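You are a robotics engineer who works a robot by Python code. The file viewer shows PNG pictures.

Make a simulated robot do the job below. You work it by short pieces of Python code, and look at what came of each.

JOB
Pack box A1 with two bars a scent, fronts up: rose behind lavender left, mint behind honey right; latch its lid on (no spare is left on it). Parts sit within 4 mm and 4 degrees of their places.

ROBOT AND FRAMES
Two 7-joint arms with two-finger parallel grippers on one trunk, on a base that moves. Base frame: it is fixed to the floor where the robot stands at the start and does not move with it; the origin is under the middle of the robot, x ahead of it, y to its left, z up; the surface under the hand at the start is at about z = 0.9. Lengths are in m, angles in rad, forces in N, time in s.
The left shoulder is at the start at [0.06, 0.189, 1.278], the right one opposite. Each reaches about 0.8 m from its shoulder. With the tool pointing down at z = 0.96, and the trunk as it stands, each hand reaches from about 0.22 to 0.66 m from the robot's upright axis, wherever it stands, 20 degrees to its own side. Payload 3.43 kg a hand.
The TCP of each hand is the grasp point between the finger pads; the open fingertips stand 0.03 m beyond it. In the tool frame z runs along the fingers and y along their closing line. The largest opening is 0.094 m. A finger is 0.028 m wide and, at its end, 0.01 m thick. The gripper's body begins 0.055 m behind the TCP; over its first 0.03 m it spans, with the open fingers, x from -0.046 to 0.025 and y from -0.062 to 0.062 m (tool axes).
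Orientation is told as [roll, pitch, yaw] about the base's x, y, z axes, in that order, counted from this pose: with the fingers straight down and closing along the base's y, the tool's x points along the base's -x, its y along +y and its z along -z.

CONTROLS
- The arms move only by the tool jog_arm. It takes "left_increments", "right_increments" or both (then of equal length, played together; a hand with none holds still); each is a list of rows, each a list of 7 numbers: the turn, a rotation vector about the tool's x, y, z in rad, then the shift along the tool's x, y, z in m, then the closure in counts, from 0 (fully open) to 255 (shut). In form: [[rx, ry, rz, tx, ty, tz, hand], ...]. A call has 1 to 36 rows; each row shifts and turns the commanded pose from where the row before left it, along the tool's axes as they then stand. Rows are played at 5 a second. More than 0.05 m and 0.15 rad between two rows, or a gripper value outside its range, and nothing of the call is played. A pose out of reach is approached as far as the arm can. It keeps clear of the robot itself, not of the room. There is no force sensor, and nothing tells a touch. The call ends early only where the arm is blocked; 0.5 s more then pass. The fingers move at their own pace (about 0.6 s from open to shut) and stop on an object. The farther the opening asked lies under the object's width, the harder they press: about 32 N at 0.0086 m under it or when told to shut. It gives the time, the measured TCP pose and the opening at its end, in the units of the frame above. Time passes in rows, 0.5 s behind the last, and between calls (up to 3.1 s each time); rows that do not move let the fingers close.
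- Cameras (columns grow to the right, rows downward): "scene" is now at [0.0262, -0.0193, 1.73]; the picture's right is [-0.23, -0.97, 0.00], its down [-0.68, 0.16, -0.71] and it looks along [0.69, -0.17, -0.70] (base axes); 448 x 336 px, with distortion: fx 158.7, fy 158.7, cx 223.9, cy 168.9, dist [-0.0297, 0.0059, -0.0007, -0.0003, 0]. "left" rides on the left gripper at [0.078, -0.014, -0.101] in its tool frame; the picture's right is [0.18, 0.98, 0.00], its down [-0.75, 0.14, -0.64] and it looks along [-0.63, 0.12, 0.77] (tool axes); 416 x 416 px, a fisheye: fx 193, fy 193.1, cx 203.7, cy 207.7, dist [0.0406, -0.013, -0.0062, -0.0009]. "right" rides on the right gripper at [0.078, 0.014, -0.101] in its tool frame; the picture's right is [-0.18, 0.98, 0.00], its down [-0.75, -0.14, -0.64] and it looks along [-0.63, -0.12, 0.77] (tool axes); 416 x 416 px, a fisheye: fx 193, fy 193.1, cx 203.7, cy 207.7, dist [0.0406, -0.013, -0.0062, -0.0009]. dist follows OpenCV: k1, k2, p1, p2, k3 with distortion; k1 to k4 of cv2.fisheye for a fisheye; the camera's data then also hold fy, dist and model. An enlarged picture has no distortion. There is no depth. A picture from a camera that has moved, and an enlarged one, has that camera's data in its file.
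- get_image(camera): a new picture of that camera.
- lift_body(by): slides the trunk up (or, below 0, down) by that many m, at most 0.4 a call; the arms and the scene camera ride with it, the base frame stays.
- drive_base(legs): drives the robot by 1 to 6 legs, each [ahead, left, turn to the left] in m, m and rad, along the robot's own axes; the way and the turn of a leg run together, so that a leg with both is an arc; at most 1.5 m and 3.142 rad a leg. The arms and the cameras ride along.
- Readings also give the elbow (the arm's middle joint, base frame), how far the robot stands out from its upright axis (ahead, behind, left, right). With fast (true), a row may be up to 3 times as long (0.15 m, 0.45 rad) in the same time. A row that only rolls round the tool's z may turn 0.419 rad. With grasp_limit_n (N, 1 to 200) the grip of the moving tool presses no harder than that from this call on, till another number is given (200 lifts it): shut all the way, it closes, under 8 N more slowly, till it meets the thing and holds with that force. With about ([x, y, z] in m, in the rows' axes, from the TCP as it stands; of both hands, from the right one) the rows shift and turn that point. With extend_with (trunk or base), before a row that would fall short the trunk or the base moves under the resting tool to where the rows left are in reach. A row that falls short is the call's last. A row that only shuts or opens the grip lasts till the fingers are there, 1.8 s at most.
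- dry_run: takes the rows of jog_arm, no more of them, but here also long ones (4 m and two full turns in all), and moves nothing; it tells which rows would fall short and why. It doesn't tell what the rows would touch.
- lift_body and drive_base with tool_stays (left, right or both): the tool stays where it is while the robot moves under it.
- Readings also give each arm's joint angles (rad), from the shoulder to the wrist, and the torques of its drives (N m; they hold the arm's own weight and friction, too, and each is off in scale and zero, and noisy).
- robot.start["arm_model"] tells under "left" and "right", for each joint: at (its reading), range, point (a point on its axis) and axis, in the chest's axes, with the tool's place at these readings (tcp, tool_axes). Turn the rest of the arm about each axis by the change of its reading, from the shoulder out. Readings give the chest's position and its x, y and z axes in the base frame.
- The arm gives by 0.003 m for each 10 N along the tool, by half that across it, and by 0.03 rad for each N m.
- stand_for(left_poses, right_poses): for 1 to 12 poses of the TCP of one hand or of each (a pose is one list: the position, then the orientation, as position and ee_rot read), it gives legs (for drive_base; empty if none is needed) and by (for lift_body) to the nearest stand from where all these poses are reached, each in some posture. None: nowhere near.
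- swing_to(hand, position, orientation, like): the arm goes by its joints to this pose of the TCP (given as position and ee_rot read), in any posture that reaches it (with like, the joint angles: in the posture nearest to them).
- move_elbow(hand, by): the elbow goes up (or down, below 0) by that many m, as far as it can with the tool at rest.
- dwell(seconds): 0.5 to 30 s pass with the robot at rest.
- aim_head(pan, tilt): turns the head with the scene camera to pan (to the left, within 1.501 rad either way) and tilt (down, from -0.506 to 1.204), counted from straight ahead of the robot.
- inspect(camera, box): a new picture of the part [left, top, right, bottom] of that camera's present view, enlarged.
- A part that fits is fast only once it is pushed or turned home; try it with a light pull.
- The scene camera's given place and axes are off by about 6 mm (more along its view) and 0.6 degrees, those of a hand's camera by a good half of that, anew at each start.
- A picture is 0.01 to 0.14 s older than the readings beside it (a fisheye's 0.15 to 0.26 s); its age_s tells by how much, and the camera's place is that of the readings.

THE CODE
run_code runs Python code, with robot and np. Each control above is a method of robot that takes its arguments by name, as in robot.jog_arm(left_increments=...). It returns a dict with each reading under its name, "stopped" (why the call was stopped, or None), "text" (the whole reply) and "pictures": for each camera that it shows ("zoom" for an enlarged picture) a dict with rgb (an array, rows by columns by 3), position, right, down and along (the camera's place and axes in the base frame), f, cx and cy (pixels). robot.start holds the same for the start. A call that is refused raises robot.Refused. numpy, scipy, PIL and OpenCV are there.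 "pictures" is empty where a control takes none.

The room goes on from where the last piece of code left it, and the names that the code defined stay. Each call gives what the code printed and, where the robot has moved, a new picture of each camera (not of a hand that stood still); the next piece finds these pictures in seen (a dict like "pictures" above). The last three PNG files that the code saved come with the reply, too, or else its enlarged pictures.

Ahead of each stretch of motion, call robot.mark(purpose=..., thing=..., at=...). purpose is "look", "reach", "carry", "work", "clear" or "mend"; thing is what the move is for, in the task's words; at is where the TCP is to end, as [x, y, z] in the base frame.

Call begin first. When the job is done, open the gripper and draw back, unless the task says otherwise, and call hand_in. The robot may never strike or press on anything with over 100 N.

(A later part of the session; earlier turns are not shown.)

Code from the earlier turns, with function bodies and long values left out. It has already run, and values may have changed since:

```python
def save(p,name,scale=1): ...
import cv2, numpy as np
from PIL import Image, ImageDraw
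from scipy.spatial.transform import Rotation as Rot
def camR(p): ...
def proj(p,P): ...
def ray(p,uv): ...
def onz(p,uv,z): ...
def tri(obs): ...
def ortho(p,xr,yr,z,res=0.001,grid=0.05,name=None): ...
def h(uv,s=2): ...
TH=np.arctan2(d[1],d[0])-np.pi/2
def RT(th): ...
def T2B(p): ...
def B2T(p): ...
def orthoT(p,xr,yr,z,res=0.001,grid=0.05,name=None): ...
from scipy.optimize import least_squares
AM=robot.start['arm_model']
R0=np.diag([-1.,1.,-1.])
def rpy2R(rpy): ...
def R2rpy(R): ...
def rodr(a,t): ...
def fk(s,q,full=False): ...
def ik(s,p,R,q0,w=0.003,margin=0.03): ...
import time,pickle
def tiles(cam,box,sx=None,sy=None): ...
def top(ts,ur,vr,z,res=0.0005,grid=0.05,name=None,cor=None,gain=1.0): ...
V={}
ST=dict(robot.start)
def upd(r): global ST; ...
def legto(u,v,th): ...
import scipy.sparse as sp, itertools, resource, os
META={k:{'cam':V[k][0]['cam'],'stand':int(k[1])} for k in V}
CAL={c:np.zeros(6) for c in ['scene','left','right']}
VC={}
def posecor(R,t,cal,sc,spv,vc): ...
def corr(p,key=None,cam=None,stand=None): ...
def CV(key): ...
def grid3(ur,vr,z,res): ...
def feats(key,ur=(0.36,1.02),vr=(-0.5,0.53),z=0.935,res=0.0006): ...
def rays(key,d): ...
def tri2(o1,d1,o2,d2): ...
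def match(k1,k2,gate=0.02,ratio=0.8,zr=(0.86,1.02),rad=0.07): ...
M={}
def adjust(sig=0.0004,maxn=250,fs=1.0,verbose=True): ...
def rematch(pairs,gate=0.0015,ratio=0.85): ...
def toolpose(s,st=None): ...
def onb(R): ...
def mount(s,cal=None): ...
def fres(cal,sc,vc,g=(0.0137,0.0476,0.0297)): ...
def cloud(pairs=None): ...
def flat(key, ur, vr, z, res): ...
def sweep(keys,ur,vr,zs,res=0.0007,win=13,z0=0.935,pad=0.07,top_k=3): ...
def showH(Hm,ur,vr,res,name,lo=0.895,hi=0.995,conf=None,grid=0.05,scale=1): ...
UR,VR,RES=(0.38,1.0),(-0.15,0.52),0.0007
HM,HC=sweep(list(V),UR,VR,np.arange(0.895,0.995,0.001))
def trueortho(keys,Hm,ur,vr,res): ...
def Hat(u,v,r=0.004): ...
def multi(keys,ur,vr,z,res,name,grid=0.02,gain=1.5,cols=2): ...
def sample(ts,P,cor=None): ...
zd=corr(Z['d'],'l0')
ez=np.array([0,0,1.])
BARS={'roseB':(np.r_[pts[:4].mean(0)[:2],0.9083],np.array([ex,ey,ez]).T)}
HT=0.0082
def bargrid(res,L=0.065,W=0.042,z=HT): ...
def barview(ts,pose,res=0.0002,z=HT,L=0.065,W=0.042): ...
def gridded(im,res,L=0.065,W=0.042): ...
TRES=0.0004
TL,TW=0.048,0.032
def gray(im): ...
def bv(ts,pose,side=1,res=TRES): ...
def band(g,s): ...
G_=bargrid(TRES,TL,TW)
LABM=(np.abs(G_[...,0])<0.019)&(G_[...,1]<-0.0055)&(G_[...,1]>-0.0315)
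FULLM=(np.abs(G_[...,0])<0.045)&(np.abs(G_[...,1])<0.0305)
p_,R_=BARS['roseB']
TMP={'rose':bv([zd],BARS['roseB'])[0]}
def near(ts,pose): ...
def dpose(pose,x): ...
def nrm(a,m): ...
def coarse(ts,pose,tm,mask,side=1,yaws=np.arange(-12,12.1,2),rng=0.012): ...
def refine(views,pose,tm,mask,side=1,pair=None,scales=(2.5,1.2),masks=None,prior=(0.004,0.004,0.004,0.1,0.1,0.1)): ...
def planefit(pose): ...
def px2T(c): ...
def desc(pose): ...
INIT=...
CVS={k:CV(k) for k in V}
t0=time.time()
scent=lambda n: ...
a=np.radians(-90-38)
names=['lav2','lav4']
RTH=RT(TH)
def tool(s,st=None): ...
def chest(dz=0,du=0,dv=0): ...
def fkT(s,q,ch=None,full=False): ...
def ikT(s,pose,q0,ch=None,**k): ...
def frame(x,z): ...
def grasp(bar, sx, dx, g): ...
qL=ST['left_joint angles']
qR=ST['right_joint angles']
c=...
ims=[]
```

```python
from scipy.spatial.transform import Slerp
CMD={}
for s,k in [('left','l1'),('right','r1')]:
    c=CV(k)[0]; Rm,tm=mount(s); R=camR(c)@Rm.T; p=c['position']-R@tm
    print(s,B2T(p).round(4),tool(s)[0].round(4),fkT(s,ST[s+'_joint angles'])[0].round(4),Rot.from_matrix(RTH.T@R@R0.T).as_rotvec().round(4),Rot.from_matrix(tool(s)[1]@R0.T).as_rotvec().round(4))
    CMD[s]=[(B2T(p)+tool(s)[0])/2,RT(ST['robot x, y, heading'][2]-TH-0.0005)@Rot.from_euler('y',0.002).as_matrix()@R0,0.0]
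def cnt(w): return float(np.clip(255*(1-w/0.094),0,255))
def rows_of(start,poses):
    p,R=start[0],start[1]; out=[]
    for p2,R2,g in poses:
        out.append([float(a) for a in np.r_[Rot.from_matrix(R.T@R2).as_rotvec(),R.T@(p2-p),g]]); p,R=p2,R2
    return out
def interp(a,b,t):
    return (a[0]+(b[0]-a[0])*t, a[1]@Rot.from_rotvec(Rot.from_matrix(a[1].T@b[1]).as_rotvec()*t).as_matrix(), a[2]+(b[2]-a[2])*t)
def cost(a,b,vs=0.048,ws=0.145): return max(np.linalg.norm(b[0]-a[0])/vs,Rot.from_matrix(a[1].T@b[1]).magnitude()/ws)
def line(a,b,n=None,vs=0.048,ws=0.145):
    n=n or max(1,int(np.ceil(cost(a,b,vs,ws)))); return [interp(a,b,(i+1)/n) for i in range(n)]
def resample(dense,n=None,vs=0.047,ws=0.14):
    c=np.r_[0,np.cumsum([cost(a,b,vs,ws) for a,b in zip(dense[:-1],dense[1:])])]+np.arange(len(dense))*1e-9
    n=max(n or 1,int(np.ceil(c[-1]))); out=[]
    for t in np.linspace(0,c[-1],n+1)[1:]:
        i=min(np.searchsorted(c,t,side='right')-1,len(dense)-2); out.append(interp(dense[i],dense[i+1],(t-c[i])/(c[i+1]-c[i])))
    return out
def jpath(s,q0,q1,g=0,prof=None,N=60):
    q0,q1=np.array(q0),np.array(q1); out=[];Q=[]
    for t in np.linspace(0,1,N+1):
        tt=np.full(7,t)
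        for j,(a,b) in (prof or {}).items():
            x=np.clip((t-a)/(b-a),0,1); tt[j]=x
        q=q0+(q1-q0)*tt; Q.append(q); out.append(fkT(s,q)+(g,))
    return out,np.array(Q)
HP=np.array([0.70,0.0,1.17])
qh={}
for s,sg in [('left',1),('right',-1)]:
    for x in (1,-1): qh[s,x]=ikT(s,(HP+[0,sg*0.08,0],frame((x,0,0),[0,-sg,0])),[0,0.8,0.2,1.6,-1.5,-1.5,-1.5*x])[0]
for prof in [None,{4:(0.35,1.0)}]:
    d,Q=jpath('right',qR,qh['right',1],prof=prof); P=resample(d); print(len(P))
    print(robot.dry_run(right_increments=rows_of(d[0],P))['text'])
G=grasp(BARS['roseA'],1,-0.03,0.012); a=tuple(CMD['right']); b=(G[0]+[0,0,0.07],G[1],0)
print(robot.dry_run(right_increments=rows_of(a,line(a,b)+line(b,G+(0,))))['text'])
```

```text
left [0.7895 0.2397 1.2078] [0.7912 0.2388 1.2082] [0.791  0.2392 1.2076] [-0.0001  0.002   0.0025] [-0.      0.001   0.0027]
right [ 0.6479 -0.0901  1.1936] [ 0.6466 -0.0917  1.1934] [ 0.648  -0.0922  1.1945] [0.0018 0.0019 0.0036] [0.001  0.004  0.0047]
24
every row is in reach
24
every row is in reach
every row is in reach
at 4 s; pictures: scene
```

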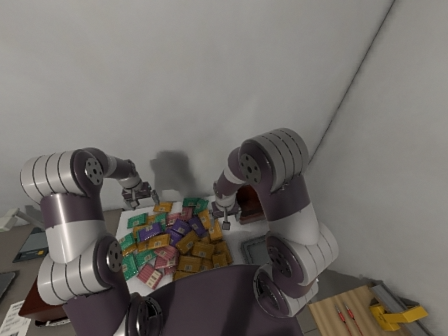

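```python
def ease(dense,n=None,vs=0.047,ws=0.14,r0=1.0,r1=1.0):
    c=np.r_[0,np.cumsum([cost(a,b,vs,ws) for a,b in zip(dense[:-1],dense[1:])])]+np.arange(len(dense))*1e-9
    n=max(n or 1,int(np.ceil(c[-1]+(r0+r1)/2)))
    t=(np.arange(n*20)+.5)/20; v=np.minimum(1,np.minimum(t/max(r0,1e-6),(n-t)/max(r1,1e-6))); s=np.cumsum(v)[19::20]; s=s/s[-1]*c[-1]; out=[]
    for x in s:
        i=min(np.searchsorted(c,x,side='right')-1,len(dense)-2); out.append(interp(dense[i],dense[i+1],min(1,(x-c[i])/(c[i+1]-c[i]))))
    return out
def bez(a,b,ctrl=(),rot=(0,1),gr=(0,1),N=60):
    pts=np.array([a[0]]+[np.array(c,float) for c in ctrl]+[b[0]]); out=[]
    for t in np.linspace(0,1,N+1):
        P=pts
        while len(P)>1: P=P[:-1]*(1-t)+P[1:]*t
        cl=lambda r: float(np.clip((t-r[0])/(r[1]-r[0]),0,1))
        out.append((P[0],interp(a,b,cl(rot))[1],a[2]+(b[2]-a[2])*cl(gr)))
    return out
def hold(a,n,g=None): return [(a[0],a[1],a[2] if g is None else g)]*n
def track(s,poses,q=None):
    q=np.array(ST[s+'_joint angles'] if q is None else q); Q=[];E=0
    for P in poses:
        q,e1,e2=ikT(s,P,q,w=0.01); Q.append(q); E=max(E,e1,e2*0.1)
    return np.array(Q),E
HANDPTS=np.array([[x,y,0.03] for x in(-.014,.014) for y in(-.057,.057)]+[[x,y,z] for x in(-.046,.025) for y in(-.062,.062) for z in(-.055,-.12)]+[[x,y,z] for x in(.06,.10) for y in(-.03,.03) for z in(-.08,-.125)])
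def extent(poses):
    P=np.array([HANDPTS@R.T+p for p,R,g in poses]).reshape(-1,3); return 'hand u %.3f..%.3f v %.3f..%.3f z %.3f..%.3f'%tuple(np.c_[P.min(0),P.max(0)].ravel())
LOG=[]
def go(left=None,right=None,dry=False,**kw):
    n=max(len(left or []),len(right or [])); a={}
    for s,P in (('left',left),('right',right)):
        if P: P=list(P)+hold(P[-1],n-len(P)); a[s+'_increments']=rows_of(CMD[s],P)
    if dry: print(n,'rows:',robot.dry_run(**a)['text']); return
    r=upd(robot.jog_arm(**a,**kw))
    for s,P in (('left',left),('right',right)):
        if P:
            CMD[s]=tuple(P[-1]); p,R=tool(s)
            print(s,'at',p.round(4),'off mm',((p-CMD[s][0])*1e3).round(1),'mrad',(Rot.from_matrix(R@CMD[s][1].T).as_rotvec()*1e3).round(0),'width',ST[s+'_gripper_width'],'q',ST[s+'_joint angles'])
            LOG.append((s,CMD[s],(p,R),r['pictures'].get(s) and {k:v for k,v in r['pictures'][s].items() if k!='rgb'},ST[s+'_joint angles']))
    print(n,'rows, t',ST['time']); return r
for s in CMD: CMD[s]=tuple(CMD[s])
GA=grasp(BARS['roseA'],-1,-0.029,0.012)
b=(GA[0]+[0,0,0.065],GA[1],cnt(0.079)); a=CMD['right']
P=ease(bez(a,b,[[0.62,0.1,1.15],[b[0][0],b[0][1],1.12]],rot=(0,0.9)))
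Q,E=track('right',P); print(E,Q[::3].round(2)); print(extent(P)); go(right=P,dry=True)
```

```text
0.024864588993531323 [[-0.36  0.22  0.34  2.17  0.    0.42  0.43]
 [-0.66  0.35  0.33  2.04  0.    0.42  1.14]
 [-0.87  0.54  0.29  1.83  0.    0.49  1.77]
 [-1.01  0.75  0.23  1.57  0.    0.59  2.33]
 [-1.1   0.99  0.15  1.31  0.    0.69  2.84]
 [-1.07  1.3  -0.19  1.37  0.22  0.63  2.97]]
hand u 0.514..0.701 v -0.140..0.408 z 0.970..1.315
18 rows: right hand would fall short: row 15, 16, 17 (row 15: joint 7 at its end (1 is at the shoulder); short by 0.017 m and 0.122 rad; another posture of the arm reaches the last pose; with extend_with the robot looks for a place from which the rows are in reach)
at 4 s; pictures: scene
```

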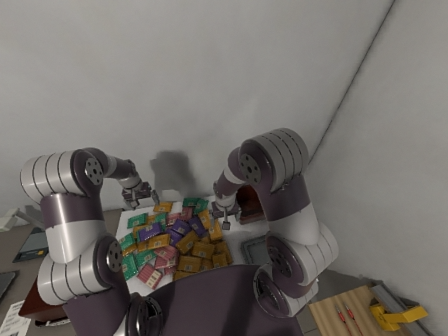

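```python
G=grasp(BARS['lav1'],1,-0.017,0.011); a=CMD['left']; b=(G[0]-G[1][:,2]*0.05,G[1],cnt(0.082))
P=ease(bez(a,b,[[b[0][0],b[0][1],1.14]]))
Q,E=track('left',P); print(E,Q[-1].round(2),extent(P))
robot.mark(purpose='reach',thing='lavender bar',at=T2B(G[0]).tolist())
r=go(left=P)
```

```text
5.68584572811242e-05 [ 0.2   0.95  0.18  1.66  0.09  0.35 -1.56] hand u 0.680..0.856 v 0.178..0.386 z 1.005..1.326
left at [0.7783 0.2785 1.0379] off mm [-0.   0.9  1.9] mrad [4. 2. 1.] width 0.0819 q [0.201, 0.935, 0.208, 1.646, 0.077, 0.354, -1.548]
11 rows, t 7.9
at 8 s; pictures: scene, left
```

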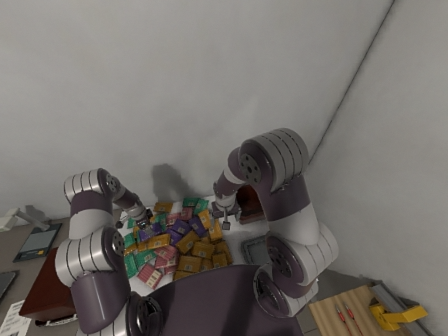

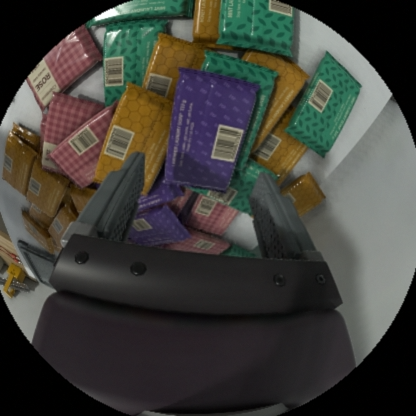

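```python
def newview(key,cam,box,stand=1,sx=None,sy=None,pairs=None,**fk_):
    V[key]=tiles(cam,box,sx,sy); META[key]={'cam':cam,'stand':stand}
    if cam!='scene': META[key]['cmd']=CMD[cam]
    if pairs:
        feats(key,**fk_); rematch([(k,key) for k in pairs],gate=0.004,ratio=0.8); print({k:len(M[k,key][0]) for k in pairs})
def ashand(ts,s,pose=None):
    p,R=(pose or CMD[s])[:2]; Rm,tm=mount(s); Rc=RTH@R@Rm; t=T2B(p+R@tm)
    return [dict(z,position=t,right=Rc[:,0],down=Rc[:,1],along=Rc[:,2]) for z in ts]
def toolfrom(key):
    s=META[key]['cam']; c=corr(V[key][0],key); Rm,tm=mount(s); R=camR(c)@Rm.T; return B2T(c['position']-R@tm),RTH.T@R
def diff(a,b): return 'd mm %s mrad %s'%(((a[0]-b[0])*1e3).round(1),(Rot.from_matrix(a[1]@b[1].T).as_rotvec()*1e3).round(1))
newview('l2','left',[30,0,365,255],pairs=['l1','r1','s1','s0'],ur=(0.52,1.0),vr=(0.0,0.5))
adjust(0.0003); rematch([(k,'l2') for k in ['l1','r1','s1','s0']]); adjust(0.00025)
print({k:(v*1e3).round(1) for k,v in VC.items()}); print((fres(CAL,0,0)*.3).round(1))
print('BA tool vs cmd',diff(toolfrom('l2'),CMD['left']))
CVS={k:CV(k) for k in V}
pm,cc=refine([CVS[k] for k in ['l1','r1','s1']],BARS['lav1'],TMP['lav'],FULLM,scales=(1.5,)); print('map',desc(pm),cc)
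hv=ashand(V['l2'],'left'); s,pose=coarse(near(hv,pm),pm,TMP['lav'],FULLM,yaws=[-1,0,1],rng=0.005)
ph,cc=refine([hv],pose,TMP['lav'],FULLM); print('hand',desc(ph),cc)
```

```text
{'l1': 559, 'r1': 309, 's1': 394, 's0': 226}
scene [-11.1  -0.8  -7.9   4.6   2.    7.2] +- [1.4 1.7 1.6 1.2 1.  1.1]
left [ 1.6  4.6  2.2  0.6 -1.3 11.3] +- [1.2 1.4 1.3 0.3 0.2 0.4]
right [ 0.2 -2.5  2.1  0.8 -3.6 -4.6] +- [1.5 1.7 1.4 0.3 0.3 0.4]
{1: array([-0.9,  1.2,  0.3])}
{'s0l0': 0.16, 's0r0': 0.14, 's0s1': 0.22, 's0l1': 0.21, 's0r1': 0.19, 'l0r0': 0.1, 'l0s1': 0.15, 'l0l1': 0.13, 'l0r1': 0.14, 'r0s1': 0.18, 'r0l1': 0.11, 'r0r1': 0.18, 's1l1': 0.19, 's1r1': 0.17, 'l1r1': 0.14, 'l1l2': 0.16, 'r1l2': 0.17, 's1l2': 0.18, 's0l2': 0.26}
scene [-11.1  -1.   -7.8   4.7   2.1   7.4] +- [1.4 1.7 1.5 1.1 1.  1.1]
left [ 1.5  4.7  2.3  0.6 -1.3 11.3] +- [1.1 1.4 1.3 0.3 0.2 0.4]
right [ 0.2 -2.4  2.2  0.8 -3.6 -4.5] +- [1.4 1.7 1.4 0.3 0.3 0.4]
{1: array([-1. ,  1.2,  0.3])}
{'s0l0': 0.15, 's0r0': 0.14, 's0s1': 0.22, 's0l1': 0.21, 's0r1': 0.18, 'l0r0': 0.1, 'l0s1': 0.14, 'l0l1': 0.13, 'l0r1': 0.14, 'r0s1': 0.18, 'r0l1': 0.11, 'r0r1': 0.18, 's1l1': 0.19, 's1r1': 0.16, 'l1r1': 0.14, 'l1l2': 0.15, 'r1l2': 0.15, 's1l2': 0.18, 's0l2': 0.22}
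{'s0': array([-0.6,  0.5,  0.1,  0.5,  0. , -0.4]), 'l0': array([-0.3, -0.6, -0. ,  0. ,  0.8, -0.5]), 'r0': array([-0.9, -1.3, -0.5, -0.5, -0.8,  1.1]), 's1': array([ 0.4, -0.3,  0. , -0.5,  0.1,  0.3]), 'l1': array([ 0.3,  0.1, -0.2,  0.2, -0.3, -0.8]), 'r1': array([ 1.4,  0. , -1. ,  0.9,  0.3, -0.2]), 'l2': array([ 0.7,  0.1,  0.3, -0.6,  0. ,  0.5])}
[-0.   0.1 -0.1 -0.1  0.2 -0.1  0.   0.3  0.1  0.1  0.1  0.4 -0.1  0.2
 -0.1 -0.9]
BA tool vs cmd d mm [-1.5  1.1  1. ] mrad [ 3.5 -1.6  1.4]
map p [0.7745 0.2913 0.9573] yaw 106.9  long-tilt -1.7  cross-tilt 0.2 [0.87, 0.92, 0.92]
hand p [0.7757 0.2902 0.957 ] yaw 106.8  long-tilt -1.2  cross-tilt 0.5 [0.91]
at 8 s; pictures: 221_zoom.png, 222_zoom.png, 223_zoom.png
```

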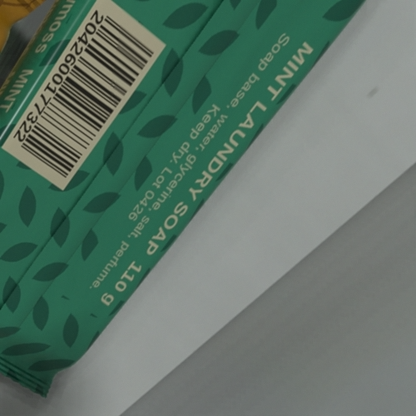

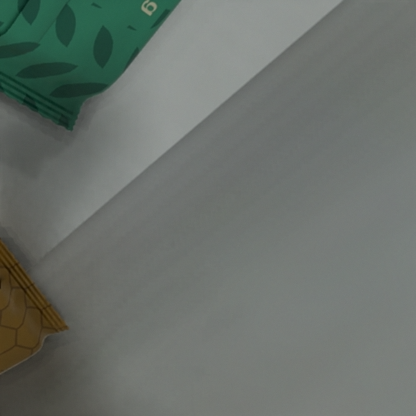

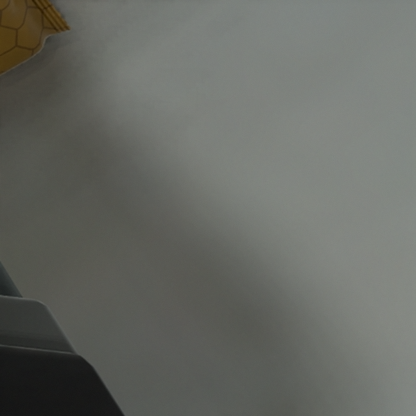

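```python
GRIP=cnt(0.061)
def pickrows(s,G,up=0.05,lift=None,grip=None):
    a=CMD[s]; b=(G[0],G[1],a[2]); grip=grip or GRIP
    P=ease(bez(a,b,[G[0]-G[1][:,2]*0.03],rot=(0,0.5)),vs=0.03,r1=2); P+=hold(b,1)+hold(b,1,grip)+hold(b,1,grip)
    c=(G[0]+(np.array([0,0,up]) if lift is None else np.array(lift)),G[1],grip); return P+ease(bez(P[-1],c),vs=0.035,r0=1.5)
bar=(ph[0],pm[1]); G=grasp(bar,1,-0.017,0.011)
def rel(T,B): return (T[1].T@(B[0]-T[0]),T[1].T@B[1])
def app(T,B): return (T[0]+T[1]@B[0],T[1]@B[1])
INL=rel(G,bar)
r=go(left=pickrows('left',G))
save(seen['left'],'a.png',2)
```

```text
left at [0.7796 0.2748 1.0364] off mm [-0.9  0.1  1.7] mrad [-2.  3.  3.] width 0.0682 q [0.197, 0.934, 0.218, 1.627, 0.089, 0.365, -1.555]
10 rows, t 10.8
at 11 s; pictures: scene, left, a.png
```

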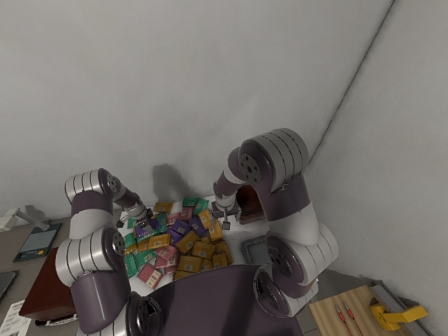

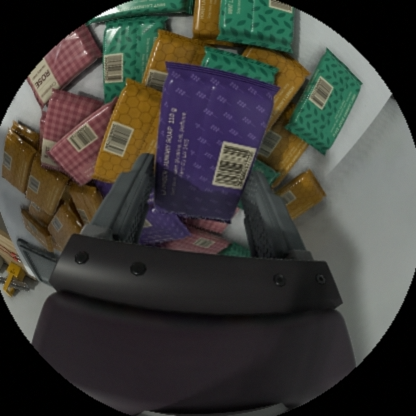

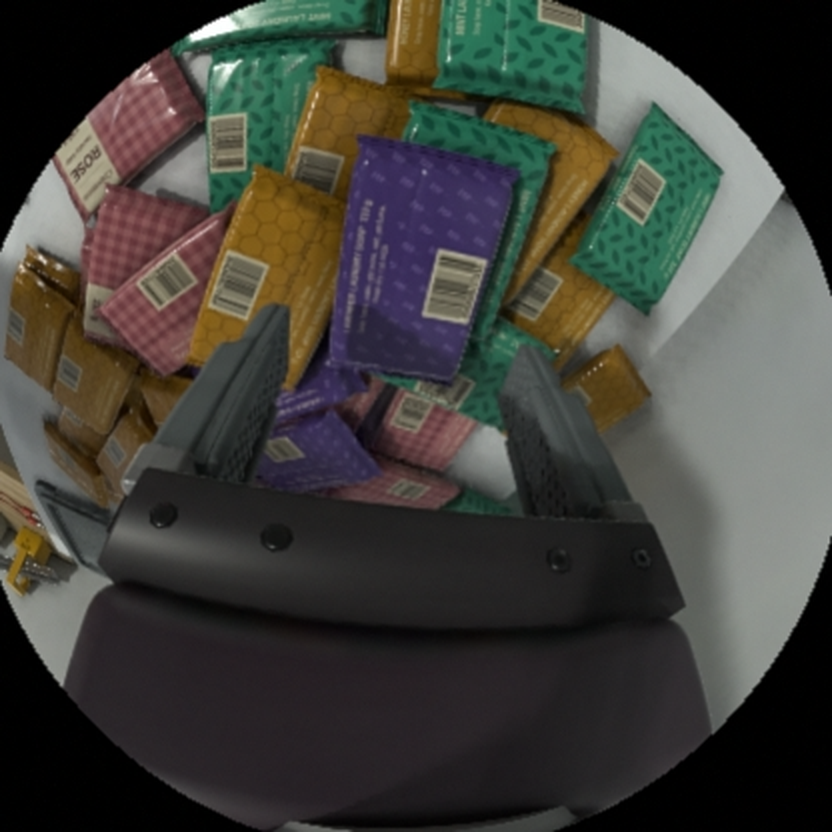

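```python
def bartiles(s,B,pad=6,sx=62,sy=62):
    # tiles of hand camera s round a bar given in the tool frame
    Rm,tm=mount(s); p=dict(robot.start['pictures'][s],position=tm,right=Rm[:,0],down=Rm[:,1],along=Rm[:,2])
    uv=proj(p,bargrid(0.005,0.06,0.036).reshape(-1,3)@B[1].T+B[0]); uv=uv[uv[:,0]>-1000]
    lo=np.clip(uv.min(0)-pad,0,415); hi=np.clip(uv.max(0)+pad,1,416); return tiles(s,[lo[0],lo[1],hi[0],hi[1]],sx,sy)
ID=(np.zeros(3),np.eye(3))
def inhand(s,B,tm,mask=None,name='a.png',rng=0.008,yaws=(-4,-2,0,2,4),ts=None):
    mask=FULLM if mask is None else mask
    ts=ashand(ts or bartiles(s,B),s,ID); sc_,pose=coarse(ts,B,tm,mask,yaws=yaws,rng=rng); pose,cc=refine([ts],pose,tm,mask)
    if name: save(gridded(barview(ts,pose,0.00025,L=0.08,W=0.06),0.00025,L=0.08,W=0.06),name)
    print(s,'bar in tool',(pose[0]*1e3).round(1),'turn from expected deg',np.degrees(Rot.from_matrix(pose[1]@B[1].T).as_rotvec()).round(1),'fit',round(sc_,2),cc); return pose
print((INL[0]*1e3).round(1)); INL=inhand('left',INL,TMP['lav'])
def inv(T): return (-T[1].T@T[0],T[1].T)
def handposes(INL,xl,xr,dr=0.035,g=0.012,HP=HP):
    RL=frame((xl,0,0),(0,-1,0)); L=(HP-RL@INL[0],RL); B=app(L,INL)
    return L,rightfor(L,B,xr,dr,g),B
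def flip(B): return (B[0],B[1]@np.diag([1.,-1,-1]))
def rightfor(L,B,xr,dr=0.035,g=0.012):
    F=flip(B); sx=np.sign(F[1][0,0]*xr); dl=(L[0]-B[0])@F[1][:,0]
    return grasp(F,sx,dl+sx*dr,g)
L,Rg,B=handposes(INL,1,1); Rpre=(Rg[0]-Rg[1][:,2]*0.05,Rg[1]); print(L[0],Rg[0],rel(Rg,B)[0])
def swing(s,target,q1guess,g,prof=None,lift=0.0,start=None,q0=None,gr=(0,1)):
    a=start or CMD[s]; q0=np.array(ST[s+'_joint angles'] if q0 is None else q0); q1,e1,e2=ikT(s,target,q1guess); assert e1<1e-3 and e2<5e-3,(e1,e2)
    d,Q=jpath(s,q0,q1,prof=prof); out=[]; N=len(d)-1
    e0=(a[0]-d[0][0],Rot.from_matrix(a[1]@d[0][1].T).as_rotvec()); e1=(target[0]-d[-1][0],Rot.from_matrix(target[1]@d[-1][1].T).as_rotvec())
    for i,(p,R,_) in enumerate(d):
        t=i/N; out.append((p+e0[0]*(1-t)+e1[0]*t+np.array([0,0,lift*np.sin(np.pi*t)]),Rot.from_rotvec(e0[1]*(1-t)+e1[1]*t).as_matrix()@R,a[2]+(g-a[2])*float(np.clip((t-gr[0])/(gr[1]-gr[0]),0,1))))
    return out,Q
def report(P):
    for p,R,g in P[1::3]: print('  ',p.round(3),'z',R[:,2].round(2),'x',R[:,0].round(2),'low %.3f'%(HANDPTS@R.T+p)[:,2].min())
dL,QL=swing('left',L,qh['left',1],GRIP); dR,QR=swing('right',Rpre,qh['right',1],cnt(0.086))
PL=ease(dL); PR=ease(dR); print(len(PL),len(PR)); report(PL); print(); report(PR)
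```

```text
[17.  -0.  27.2]
left bar in tool [17.5 -0.2 29.3] turn from expected deg [ 0.4  0.5 -0.2] fit 0.72 [0.85]
[0.6824772  0.02925879 1.17019842] [ 0.71794153 -0.02604977  1.16977491] [-1.77228650e-02 -1.41136176e-17  2.62000000e-02]
20 25
   [0.797 0.284 1.029] z [ 0.12  0.04 -0.99] x [-0.14  0.99  0.02] low 0.992
   [0.832 0.274 1.027] z [ 0.36  0.03 -0.93] x [0.16 0.98 0.09] low 0.978
   [0.852 0.228 1.036] z [ 0.53 -0.16 -0.83] x [0.45 0.88 0.12] low 0.978
   [0.845 0.161 1.054] z [ 0.57 -0.45 -0.69] x [0.7  0.71 0.12] low 0.991
   [0.805 0.093 1.084] z [ 0.45 -0.74 -0.49] x [0.88 0.48 0.09] low 1.019
   [0.741 0.046 1.127] z [ 0.22 -0.94 -0.24] x [0.98 0.22 0.04] low 1.063
   [0.682 0.029 1.17 ] z [ 0. -1. -0.] x [ 1. -0. -0.] low 1.108

   [ 0.681 -0.099  1.185] z [ 0.11 -0.   -0.99] x [-0.98 -0.18 -0.1 ] low 1.152
   [ 0.741 -0.107  1.171] z [ 0.3   0.04 -0.95] x [-0.82 -0.5  -0.28] low 1.132
   [ 0.788 -0.104  1.162] z [ 0.44  0.15 -0.88] x [-0.52 -0.76 -0.39] low 1.115
   [ 0.819 -0.093  1.154] z [ 0.52  0.31 -0.79] x [-0.14 -0.89 -0.44] low 1.100
   [ 0.831 -0.077  1.149] z [ 0.53  0.51 -0.68] x [ 0.26 -0.86 -0.44] low 1.089
   [ 0.822 -0.063  1.147] z [ 0.45  0.71 -0.54] x [ 0.62 -0.69 -0.38] low 1.083
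   [ 0.792 -0.056  1.15 ] z [ 0.3   0.88 -0.36] x [ 0.87 -0.41 -0.27] low 1.085
   [ 0.746 -0.064  1.161] z [ 0.1   0.99 -0.13] x [ 0.99 -0.11 -0.1 ] low 1.100
at 11 s; pictures: a.png
```

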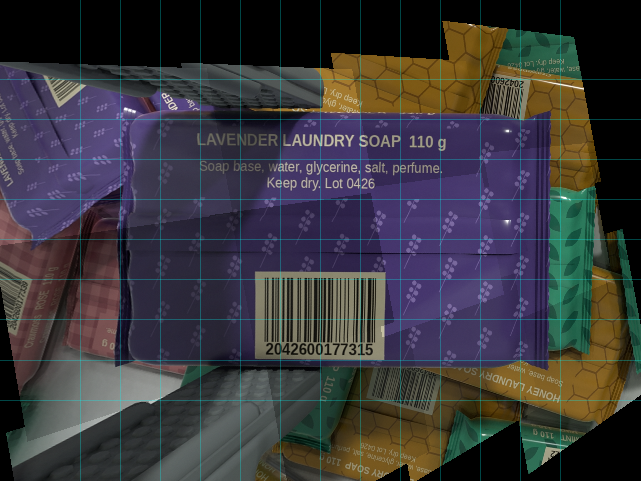

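```python
def ikwrist(s,p,qw,q0,qref):
    m=AM[s]; c,C=chest(); pc=C.T@(p-c)-np.array([0.002,0,-0.001])
    f=lambda q: np.r_[fk(s,np.r_[q,qw])[0]-pc,0.003*(q-qref)]
    return np.r_[least_squares(f,np.clip(q0,m['rng'][:4,0]+.02,m['rng'][:4,1]-.02),bounds=(m['rng'][:4,0]+.01,m['rng'][:4,1]-.01)).x,qw]
def swing2(s,target,q1guess,g,ctrl=(),start=None,q0=None,gr=(0,1),wr=(0,1),N=30):
    a=start or CMD[s]; q0=np.array(ST[s+'_joint angles'] if q0 is None else q0); q1,e1,e2=ikT(s,target,q1guess); assert e1<1e-3 and e2<5e-3,(e1,e2)
    d=bez(a,(target[0],target[1],g),ctrl,gr=gr,N=N); Q=[]; q=q0
    for i,P in enumerate(d):
        t=i/N; tw=float(np.clip((t-wr[0])/(wr[1]-wr[0]),0,1)); q=ikwrist(s,P[0],q0[4:]+(q1-q0)[4:]*tw,q[:4],q0[:4]+(q1-q0)[:4]*t); Q.append(q)
    F=[fkT(s,q) for q in Q]; e0=Rot.from_matrix(a[1]@F[0][1].T).as_rotvec(); e1=Rot.from_matrix(target[1]@F[-1][1].T).as_rotvec()
    err=max(np.linalg.norm(f[0]-P[0]) for f,P in zip(F,d))
    if err>0.002: print('swing2 position error',err)
    return [(P[0],Rot.from_rotvec(e0*(1-i/N)+e1*i/N).as_matrix()@F[i][1],P[2]) for i,P in enumerate(d)],np.array(Q)
def boxpts(lo,hi,st=0.012):
    return np.stack(np.meshgrid(*[np.linspace(a,b,max(2,int((b-a)/st)+1)) for a,b in zip(lo,hi)]),-1).reshape(-1,3)
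def handcloud(g,s):
    w=0.047*(1-g/255); cy=-0.014 if s=='left' else 0.014
    return np.vstack([boxpts((-.014,w,0.002),(.014,w+.01,.03),.005),boxpts((-.014,-w-.01,0.002),(.014,-w,.03),.005),boxpts((-.014,w,-.055),(.014,w+.015,.002),.007),boxpts((-.014,-w-.015,-.055),(.014,-w,.002),.007),
      boxpts((-.046,-.052,-.12),(.025,.052,-.055)),boxpts((.06,cy-.02,-.125),(.10,cy+.02,-.083)),boxpts((-.045,-.045,-.25),(.045,.045,-.12),.02)])
from scipy.spatial import cKDTree
BARPTS=boxpts((-.0575,-.0345,-.008),(.0575,.0345,.008),.006)
def clearance(PL,PR,inl=None,inr=None):
    n=max(len(PL),len(PR)); PL=PL+hold(PL[-1],n-len(PL)); PR=PR+hold(PR[-1],n-len(PR)); out=[]
    for a,b in zip(PL,PR):
        A=handcloud(a[2],'left'); Bc=handcloud(b[2],'right')
        if inl is not None: A=np.vstack([A,BARPTS@inl[1].T+inl[0]])
        if inr is not None: Bc=np.vstack([Bc,BARPTS@inr[1].T+inr[0]])
        out.append(cKDTree(A@a[1].T+a[0]).query(Bc@b[1].T+b[0])[0].min())
    return (np.array(out)*1e3).round().astype(int)
dL,QL=swing2('left',L,qh['left',1],GRIP,[[0.76,0.22,1.15]]); dR,QR=swing2('right',Rpre,qh['right',1],cnt(0.086),[[0.72,-0.14,1.18]])
PR=ease(dR); PL=ease(dL,n=len(PR)); print(len(ease(dL)),len(PR)); report(PL); print(); report(PR); print(QL[::6].round(2),QR[::6].round(2)); print(clearance(PL,PR,INL)); go(PL,PR,dry=True)
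```

```text
19 25
   [0.778 0.268 1.048] z [ 0.07  0.02 -1.  ] x [-0.16  0.99  0.  ] low 1.014
   [0.771 0.25  1.074] z [ 0.22  0.03 -0.97] x [0.1  0.99 0.05] low 1.031
   [0.761 0.226 1.099] z [ 0.38 -0.07 -0.92] x [0.34 0.94 0.07] low 1.049
   [0.749 0.194 1.122] z [ 0.48 -0.27 -0.83] x [0.55 0.84 0.05] low 1.065
   [0.734 0.156 1.14 ] z [ 0.51 -0.51 -0.69] x [0.71 0.71 0.  ] low 1.078
   [0.718 0.118 1.154] z [ 0.46 -0.73 -0.5 ] x [ 0.83  0.55 -0.05] low 1.089
   [0.703 0.08  1.163] z [ 0.32 -0.9  -0.29] x [ 0.93  0.36 -0.08] low 1.099
   [0.689 0.045 1.168] z [ 0.12 -0.99 -0.09] x [ 0.99  0.12 -0.04] low 1.108

   [ 0.655 -0.096  1.192] z [ 0.08 -0.01 -1.  ] x [-0.98 -0.19 -0.08] low 1.160
   [ 0.67  -0.104  1.189] z [ 0.24  0.04 -0.97] x [-0.82 -0.53 -0.22] low 1.151
   [ 0.684 -0.11   1.186] z [ 0.36  0.15 -0.92] x [-0.52 -0.78 -0.33] low 1.142
   [ 0.697 -0.112  1.182] z [ 0.43  0.33 -0.84] x [-0.15 -0.89 -0.43] low 1.132
   [ 0.707 -0.109  1.179] z [ 0.46  0.55 -0.7 ] x [ 0.24 -0.83 -0.5 ] low 1.121
   [ 0.714 -0.102  1.175] z [ 0.42  0.76 -0.49] x [ 0.58 -0.64 -0.5 ] low 1.113
   [ 0.717 -0.093  1.173] z [ 0.31  0.91 -0.26] x [ 0.84 -0.39 -0.37] low 1.109
   [ 0.718 -0.082  1.17 ] z [ 0.12  0.99 -0.07] x [ 0.98 -0.12 -0.14] low 1.109
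[[ 0.19  0.95  0.22  1.62  0.09  0.36 -1.56]
 [ 0.12  0.72  0.28  1.91 -0.27 -0.02 -1.57]
 [ 0.14  0.58  0.33  2.13 -0.62 -0.41 -1.58]
 [ 0.22  0.57  0.38  2.21 -0.97 -0.79 -1.6 ]
 [ 0.26  0.7   0.44  2.11 -1.33 -1.18 -1.61]
 [ 0.11  0.96  0.43  1.8  -1.68 -1.56 -1.62]] [[-0.3   0.21  0.33  2.17  0.    0.43  0.3 ]
 [-0.24  0.18  0.34  2.32 -0.37  0.02 -0.05]
 [-0.04  0.24  0.36  2.37 -0.75 -0.39 -0.4 ]
 [ 0.2   0.41  0.39  2.3  -1.12 -0.79 -0.76]
 [ 0.34  0.69  0.42  2.07 -1.49 -1.2  -1.11]
 [ 0.29  1.03  0.35  1.65 -1.87 -1.61 -1.47]]
[260 251 244 241 242 243 243 243 242 240 233 217 199 182 163 146 130 117
 105  94  82  70  58  45  39]
25 rows: every row is in reach
at 11 s; pictures: scene
```

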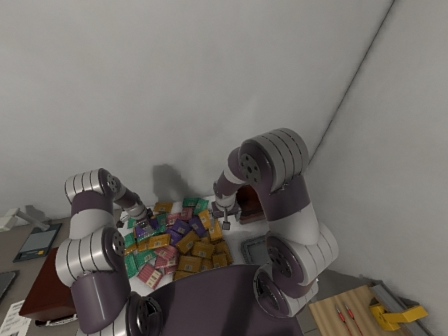

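```python
robot.mark(purpose='carry',thing='lavender bar, turned over from hand to hand',at=T2B(L[0]).tolist())
r=go(PL,PR)
```

```text
left at [0.6825 0.0268 1.1708] off mm [-0.  -2.4  0.6] mrad [ 1.  1. -4.] width 0.0682 q [0.101, 0.974, 0.387, 1.843, -1.679, -1.562, -1.632]
right at [ 0.7179 -0.0785  1.1717] off mm [-0.5 -2.5  2.3] mrad [3. 0. 1.] width 0.0867 q [0.297, 0.939, 0.517, 1.555, -1.871, -1.618, -1.443]
25 rows, t 16.8
at 17 s; pictures: scene, right, left
```

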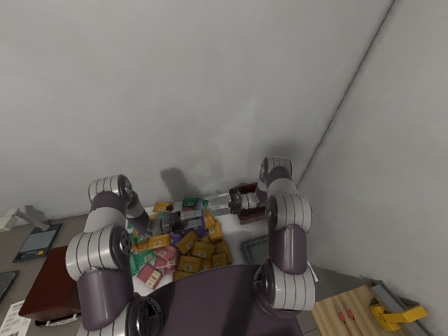

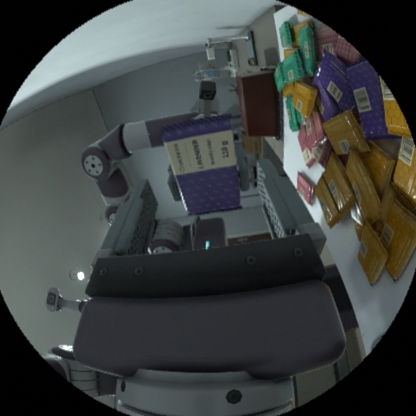

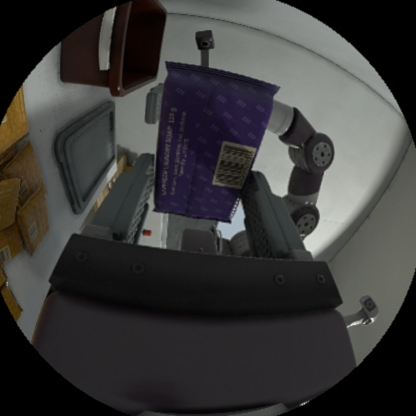

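```python
B=app(CMD['left'],INL); F=flip(B); FR=rel(CMD['right'],F); print(FR)
tsR=bartiles('right',FR); hv=ashand(tsR,'right',ID)
save(np.hstack([gridded(barview(hv,FR,0.0002,z=z,L=0.07,W=0.05),0.0002,L=0.07,W=0.05) for z in (HT,0)]+[gridded(barview(CVS['s1'],BARS['roseA'],0.0002,L=0.07,W=0.05),0.0002,L=0.07,W=0.05)]),'a.png')
newview('l3','left',[45,0,180,225],sx=45,sy=45)
z=robot.inspect(camera='left',box=[55,0,175,105])['pictures']['zoom']; save((255*(z['rgb']/255.)**(1/1.5)).astype(np.uint8),'b.png',2.5)
newview('s2','scene',[120,178,280,290])
top(CV('s2'),(0.5,1.05),(-0.5,0.5),0.92,0.0007,0.1,'c.png',gain=1.3)
```

```text
(array([-1.77228650e-02, -4.57298992e-17,  7.62000000e-02]), array([[ 1.00000000e+00, -4.25934195e-16, -6.70487634e-17],
       [ 5.65579140e-16, -1.00000000e+00,  5.29799115e-16],
       [-1.77370581e-16,  5.22862488e-16, -1.00000000e+00]]))
at 17 s; pictures: b.png, c.png
```

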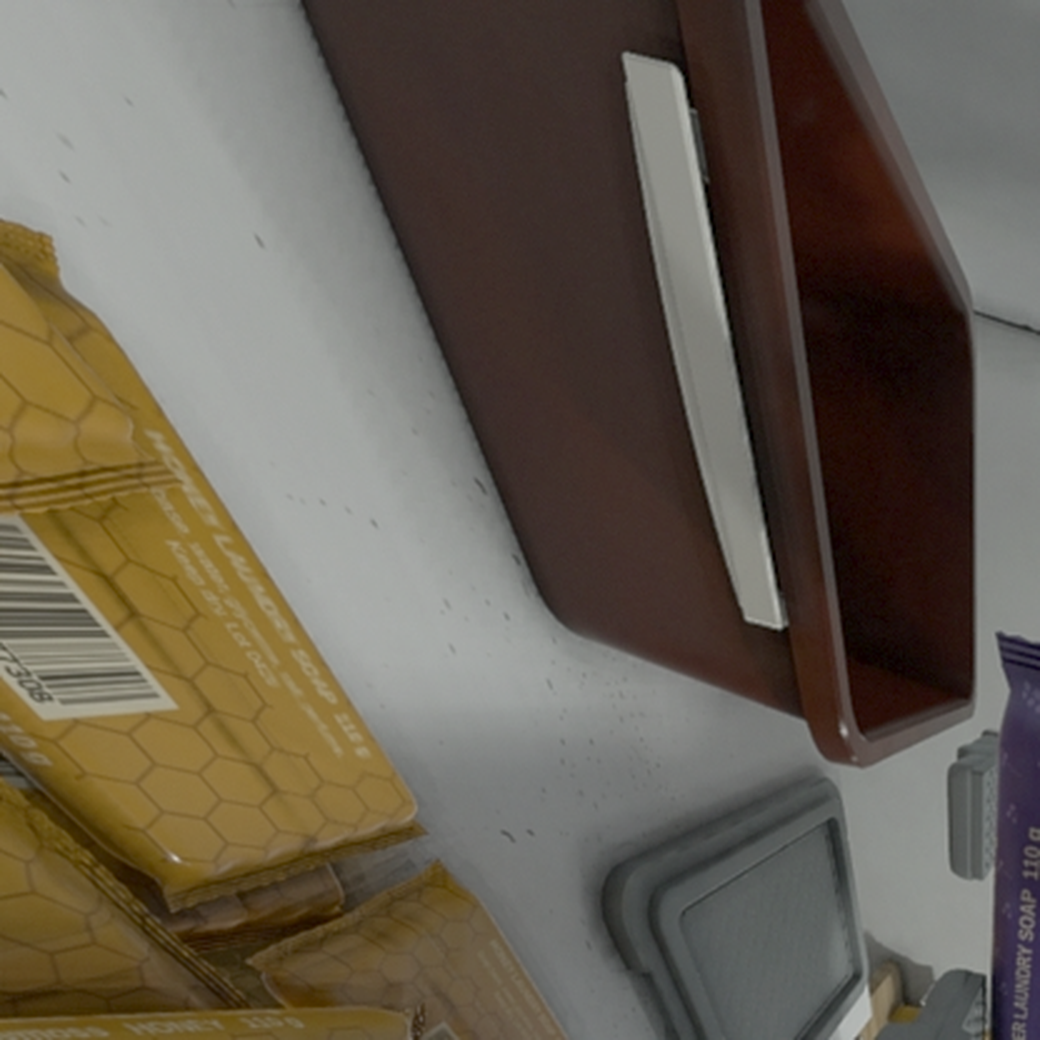

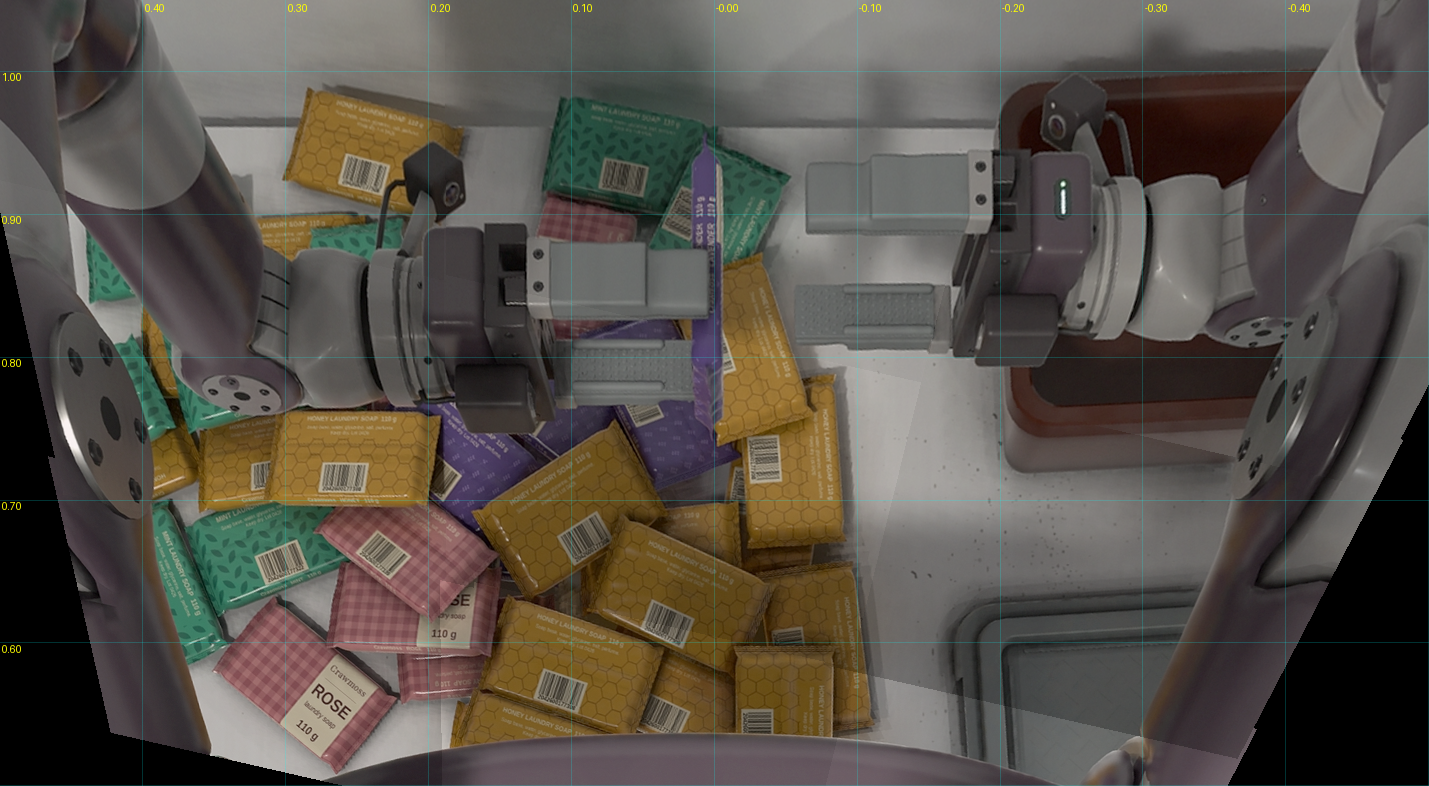

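```python
save(np.hstack([gridded(barview(hv,FR,0.0002,z=z,L=0.07,W=0.05),0.0002,L=0.07,W=0.05) for z in (HT,0)]+[gridded(barview(CVS['s1'],BARS['roseA'],0.0002,L=0.07,W=0.05),0.0002,L=0.07,W=0.05)]),'a.png')
```

```text
at 17 s; pictures: none, as the robot has not moved
```

View /workdir/runs/start0/a.png

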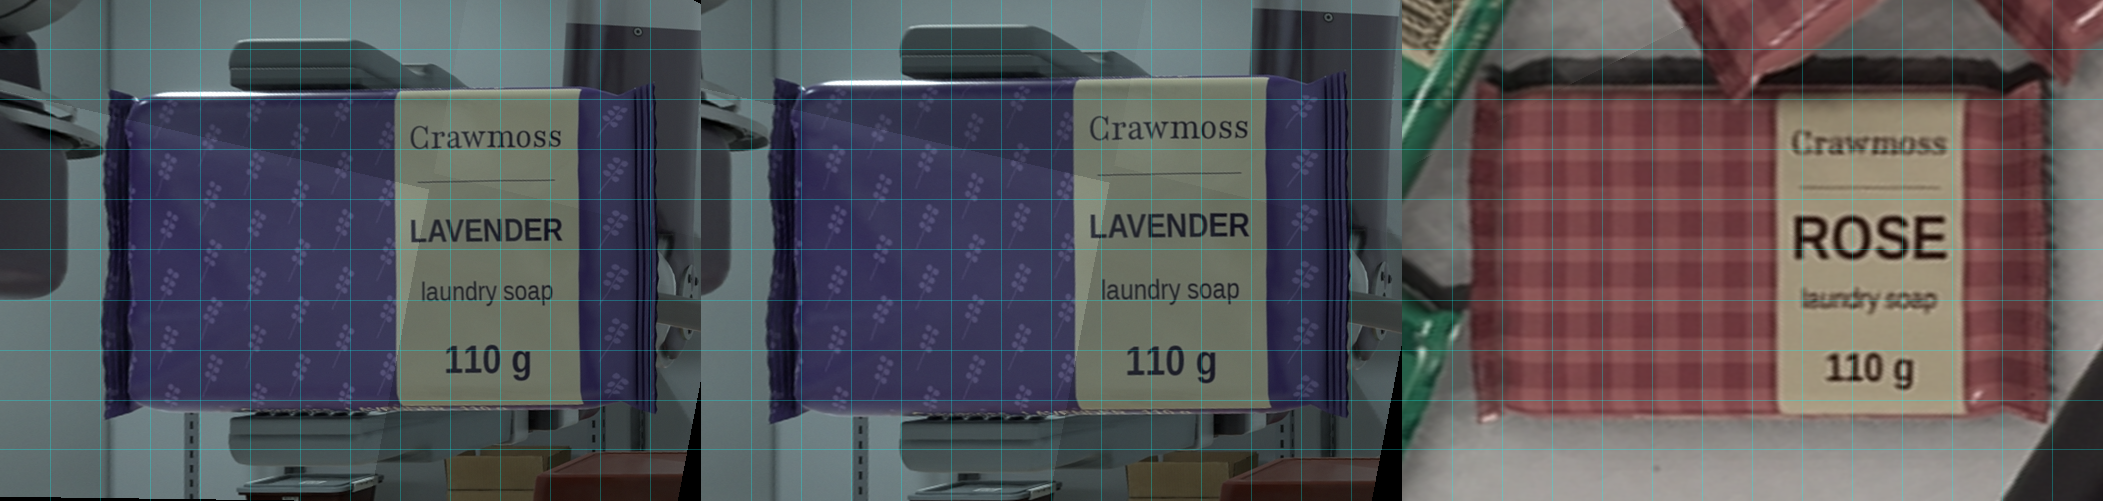

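```python
FR=dpose(FR,np.array([0.0015,0.0006,0,0,0,np.radians(0.6)]))
TMP['flav']=bv(hv,FR)[0]
FRM=(G_[...,0]>0.003)&(G_[...,0]<0.046)&(np.abs(G_[...,1])<0.029)&~((G_[...,1]>-0.004)&(G_[...,1]<0.009))
def takerows(Bw,xr,dr=0.035,g=0.012,back=0.035):
    Lc=CMD['left']; Rg=rightfor(Lc,Bw,xr,dr,g); a=CMD['right']; b=(Rg[0],Rg[1],a[2])
    PR=ease(bez(a,b,[Rg[0]-Rg[1][:,2]*0.025],rot=(0,0.5)),vs=0.03,r1=2); PR+=hold(b,1)+hold(b,2,GRIP)
    PL=hold(Lc,len(PR))+hold(Lc,1,cnt(0.084)); PL+=ease(bez(PL[-1],(Lc[0]-Lc[1][:,2]*back,Lc[1],cnt(0.084))),vs=0.035,r0=1.5)
    return PL,PR,Rg
Fw=app(CMD['right'],FR); PL,PR,Rg=takerows(flip(Fw),1); INR=rel(Rg,Fw); print(INR[0],clearance(PL,PR))
robot.mark(purpose='reach',thing='lavender bar in the left hand',at=T2B(Rg[0]).tolist())
r=go(PL,PR)
INR=inhand('right',INR,TMP['flav'],name='d.png')
```

```text
[-1.62171241e-02 -9.19171886e-17  2.62000000e-02] [36 17  8  8  8  7  7  7  7 22 31]
left at [0.6814 0.0646 1.1714] off mm [-1.1  0.3  1.2] mrad [-0.  1. -2.] width 0.0844 q [0.222, 0.977, 0.387, 1.827, -1.798, -1.559, -1.618]
right at [ 0.7168 -0.0258  1.1711] off mm [-1.1  0.2  0.6] mrad [-6. -5.  3.] width 0.0685 q [0.155, 0.911, 0.543, 1.587, -1.733, -1.59, -1.484]
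11 rows, t 20.0
right bar in tool [-16.2   0.2  24.8] turn from expected deg [ 0.   0.3 -0.3] fit 0.78 [0.86]
at 20 s; pictures: scene, right, left, d.png
```

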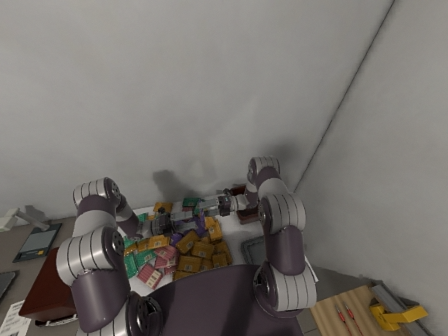

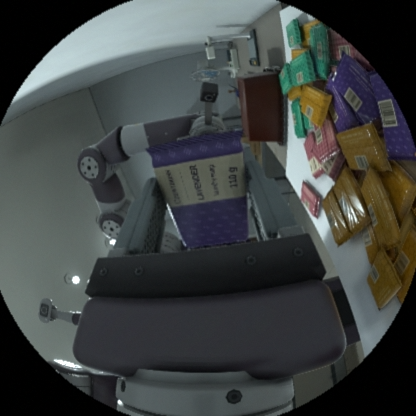

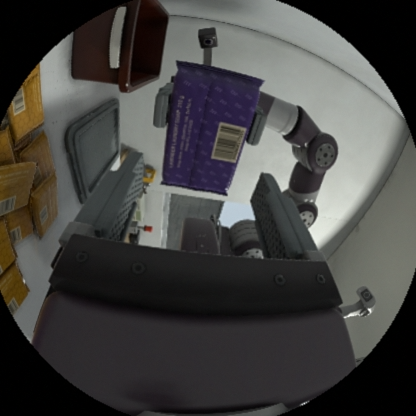

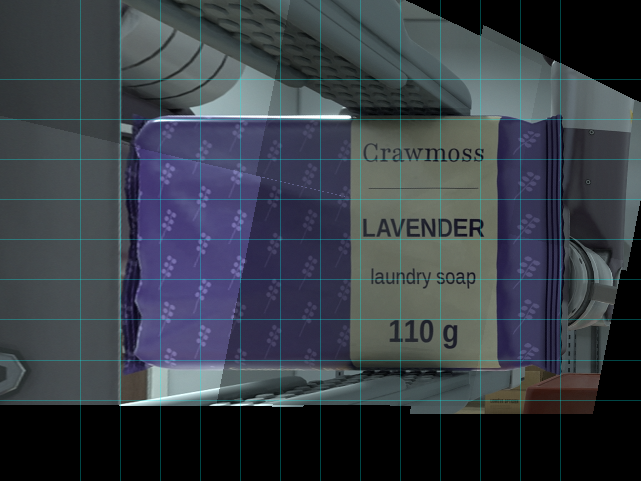

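```python
newview('r2','right',[275,5,416,285],sx=47,sy=47,pairs=['l1','r1','s1'],ur=(0.4,1.0),vr=(-0.12,0.5))
feats('l3',ur=(0.45,0.9),vr=(-0.22,0.1)); rematch([(k,'l3') for k in ['r1','s1','l1']],gate=0.005,ratio=0.8); print([len(M[k,'l3'][0]) for k in ['r1','s1','l1']])
adjust(0.0005,verbose=False); rematch([(k,j) for k in ['r1','s1','l1'] for j in ['r2','l3']]); adjust(0.00025)
print({k:(v*1e3).round(1) for k,v in VC.items()}); print((fres(CAL,0,0)*.3).round(1))
for k in ['l2','l3','r2']: print(k,diff(toolfrom(k),META[k]['cmd']))
VC['s2']=VC['s1'].copy()
CVS={k:CV(k) for k in V}
multi(['r2','l2'],(0.64,0.92),(0.12,0.46),0.95,0.0004,'e.png',gain=1.2)
```

```text
[367, 3, 416, 53] the op, or a key or number that it needs
{'l1': 302, 'r1': 613, 's1': 479}
[49, 32, 65]
scene [-11.6  -1.   -7.6   5.    1.8   7.1] +- [1.3 1.4 1.3 0.8 0.8 1. ]
left [ 1.8  4.5  2.6  0.6 -1.3 11.2] +- [0.9 1.  0.9 0.2 0.2 0.3]
right [ 1.  -1.9  2.5  0.6 -3.5 -4.5] +- [1.1 1.  1.  0.2 0.2 0.3]
{1: array([-0.6,  1.1,  0.4])}
{'s0l0': 0.16, 's0r0': 0.14, 's0s1': 0.22, 's0l1': 0.2, 's0r1': 0.19, 'l0r0': 0.1, 'l0s1': 0.15, 'l0l1': 0.14, 'l0r1': 0.14, 'r0s1': 0.18, 'r0l1': 0.11, 'r0r1': 0.18, 's1l1': 0.19, 's1r1': 0.16, 'l1r1': 0.14, 'l1l2': 0.15, 'r1l2': 0.15, 's1l2': 0.17, 's0l2': 0.23, 'l1r2': 0.13, 'r1r2': 0.16, 's1r2': 0.17, 'r1l3': 0.13, 's1l3': 0.12, 'l1l3': 0.07}
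{'s0': array([-0.5,  0.4,  0.1,  0.6,  0. , -0.3]), 'l0': array([ 0.2, -0.4,  0.2,  0.1,  0.8, -0.5]), 'r0': array([-1.1, -1.4, -0.6, -0.7, -0.8,  1.2]), 's1': array([ 0.4, -0.3,  0. , -0.5,  0.1,  0.2]), 'l1': array([ 0.7,  0.2,  0.1,  0.1, -0.5, -0.9]), 'r1': array([ 1. ,  0.1, -1.2,  0.6,  0.1, -0.2]), 'l2': array([ 0.9,  0.5,  0.6, -0.8, -0.1,  0.3]), 'l3': array([ 0.3, -1.2, -0.2,  0.5,  0.1, -0. ]), 's2': array([-0.,  0.,  0.,  0., -0.,  0.]), 'r2': array([-0.3,  0.2, -0.6,  0.2,  0.3,  0.2])}
[ 0.   0.1 -0.1 -0.1  0.1 -0.1  0.   0.3  0.2  0.2  0.1  0.4 -0.   0.2
 -0.  -0.9]
l2 d mm [-1.4  1.1  0.8] mrad [ 3.5 -1.2  1.7]
l3 d mm [ 0.3 -0.9  1.1] mrad [ 0.7  0.2 -1.9]
r2 d mm [-1.1  0.7  1.2] mrad [-5.8 -3.9  3.8]
at 20 s; pictures: e.png
```

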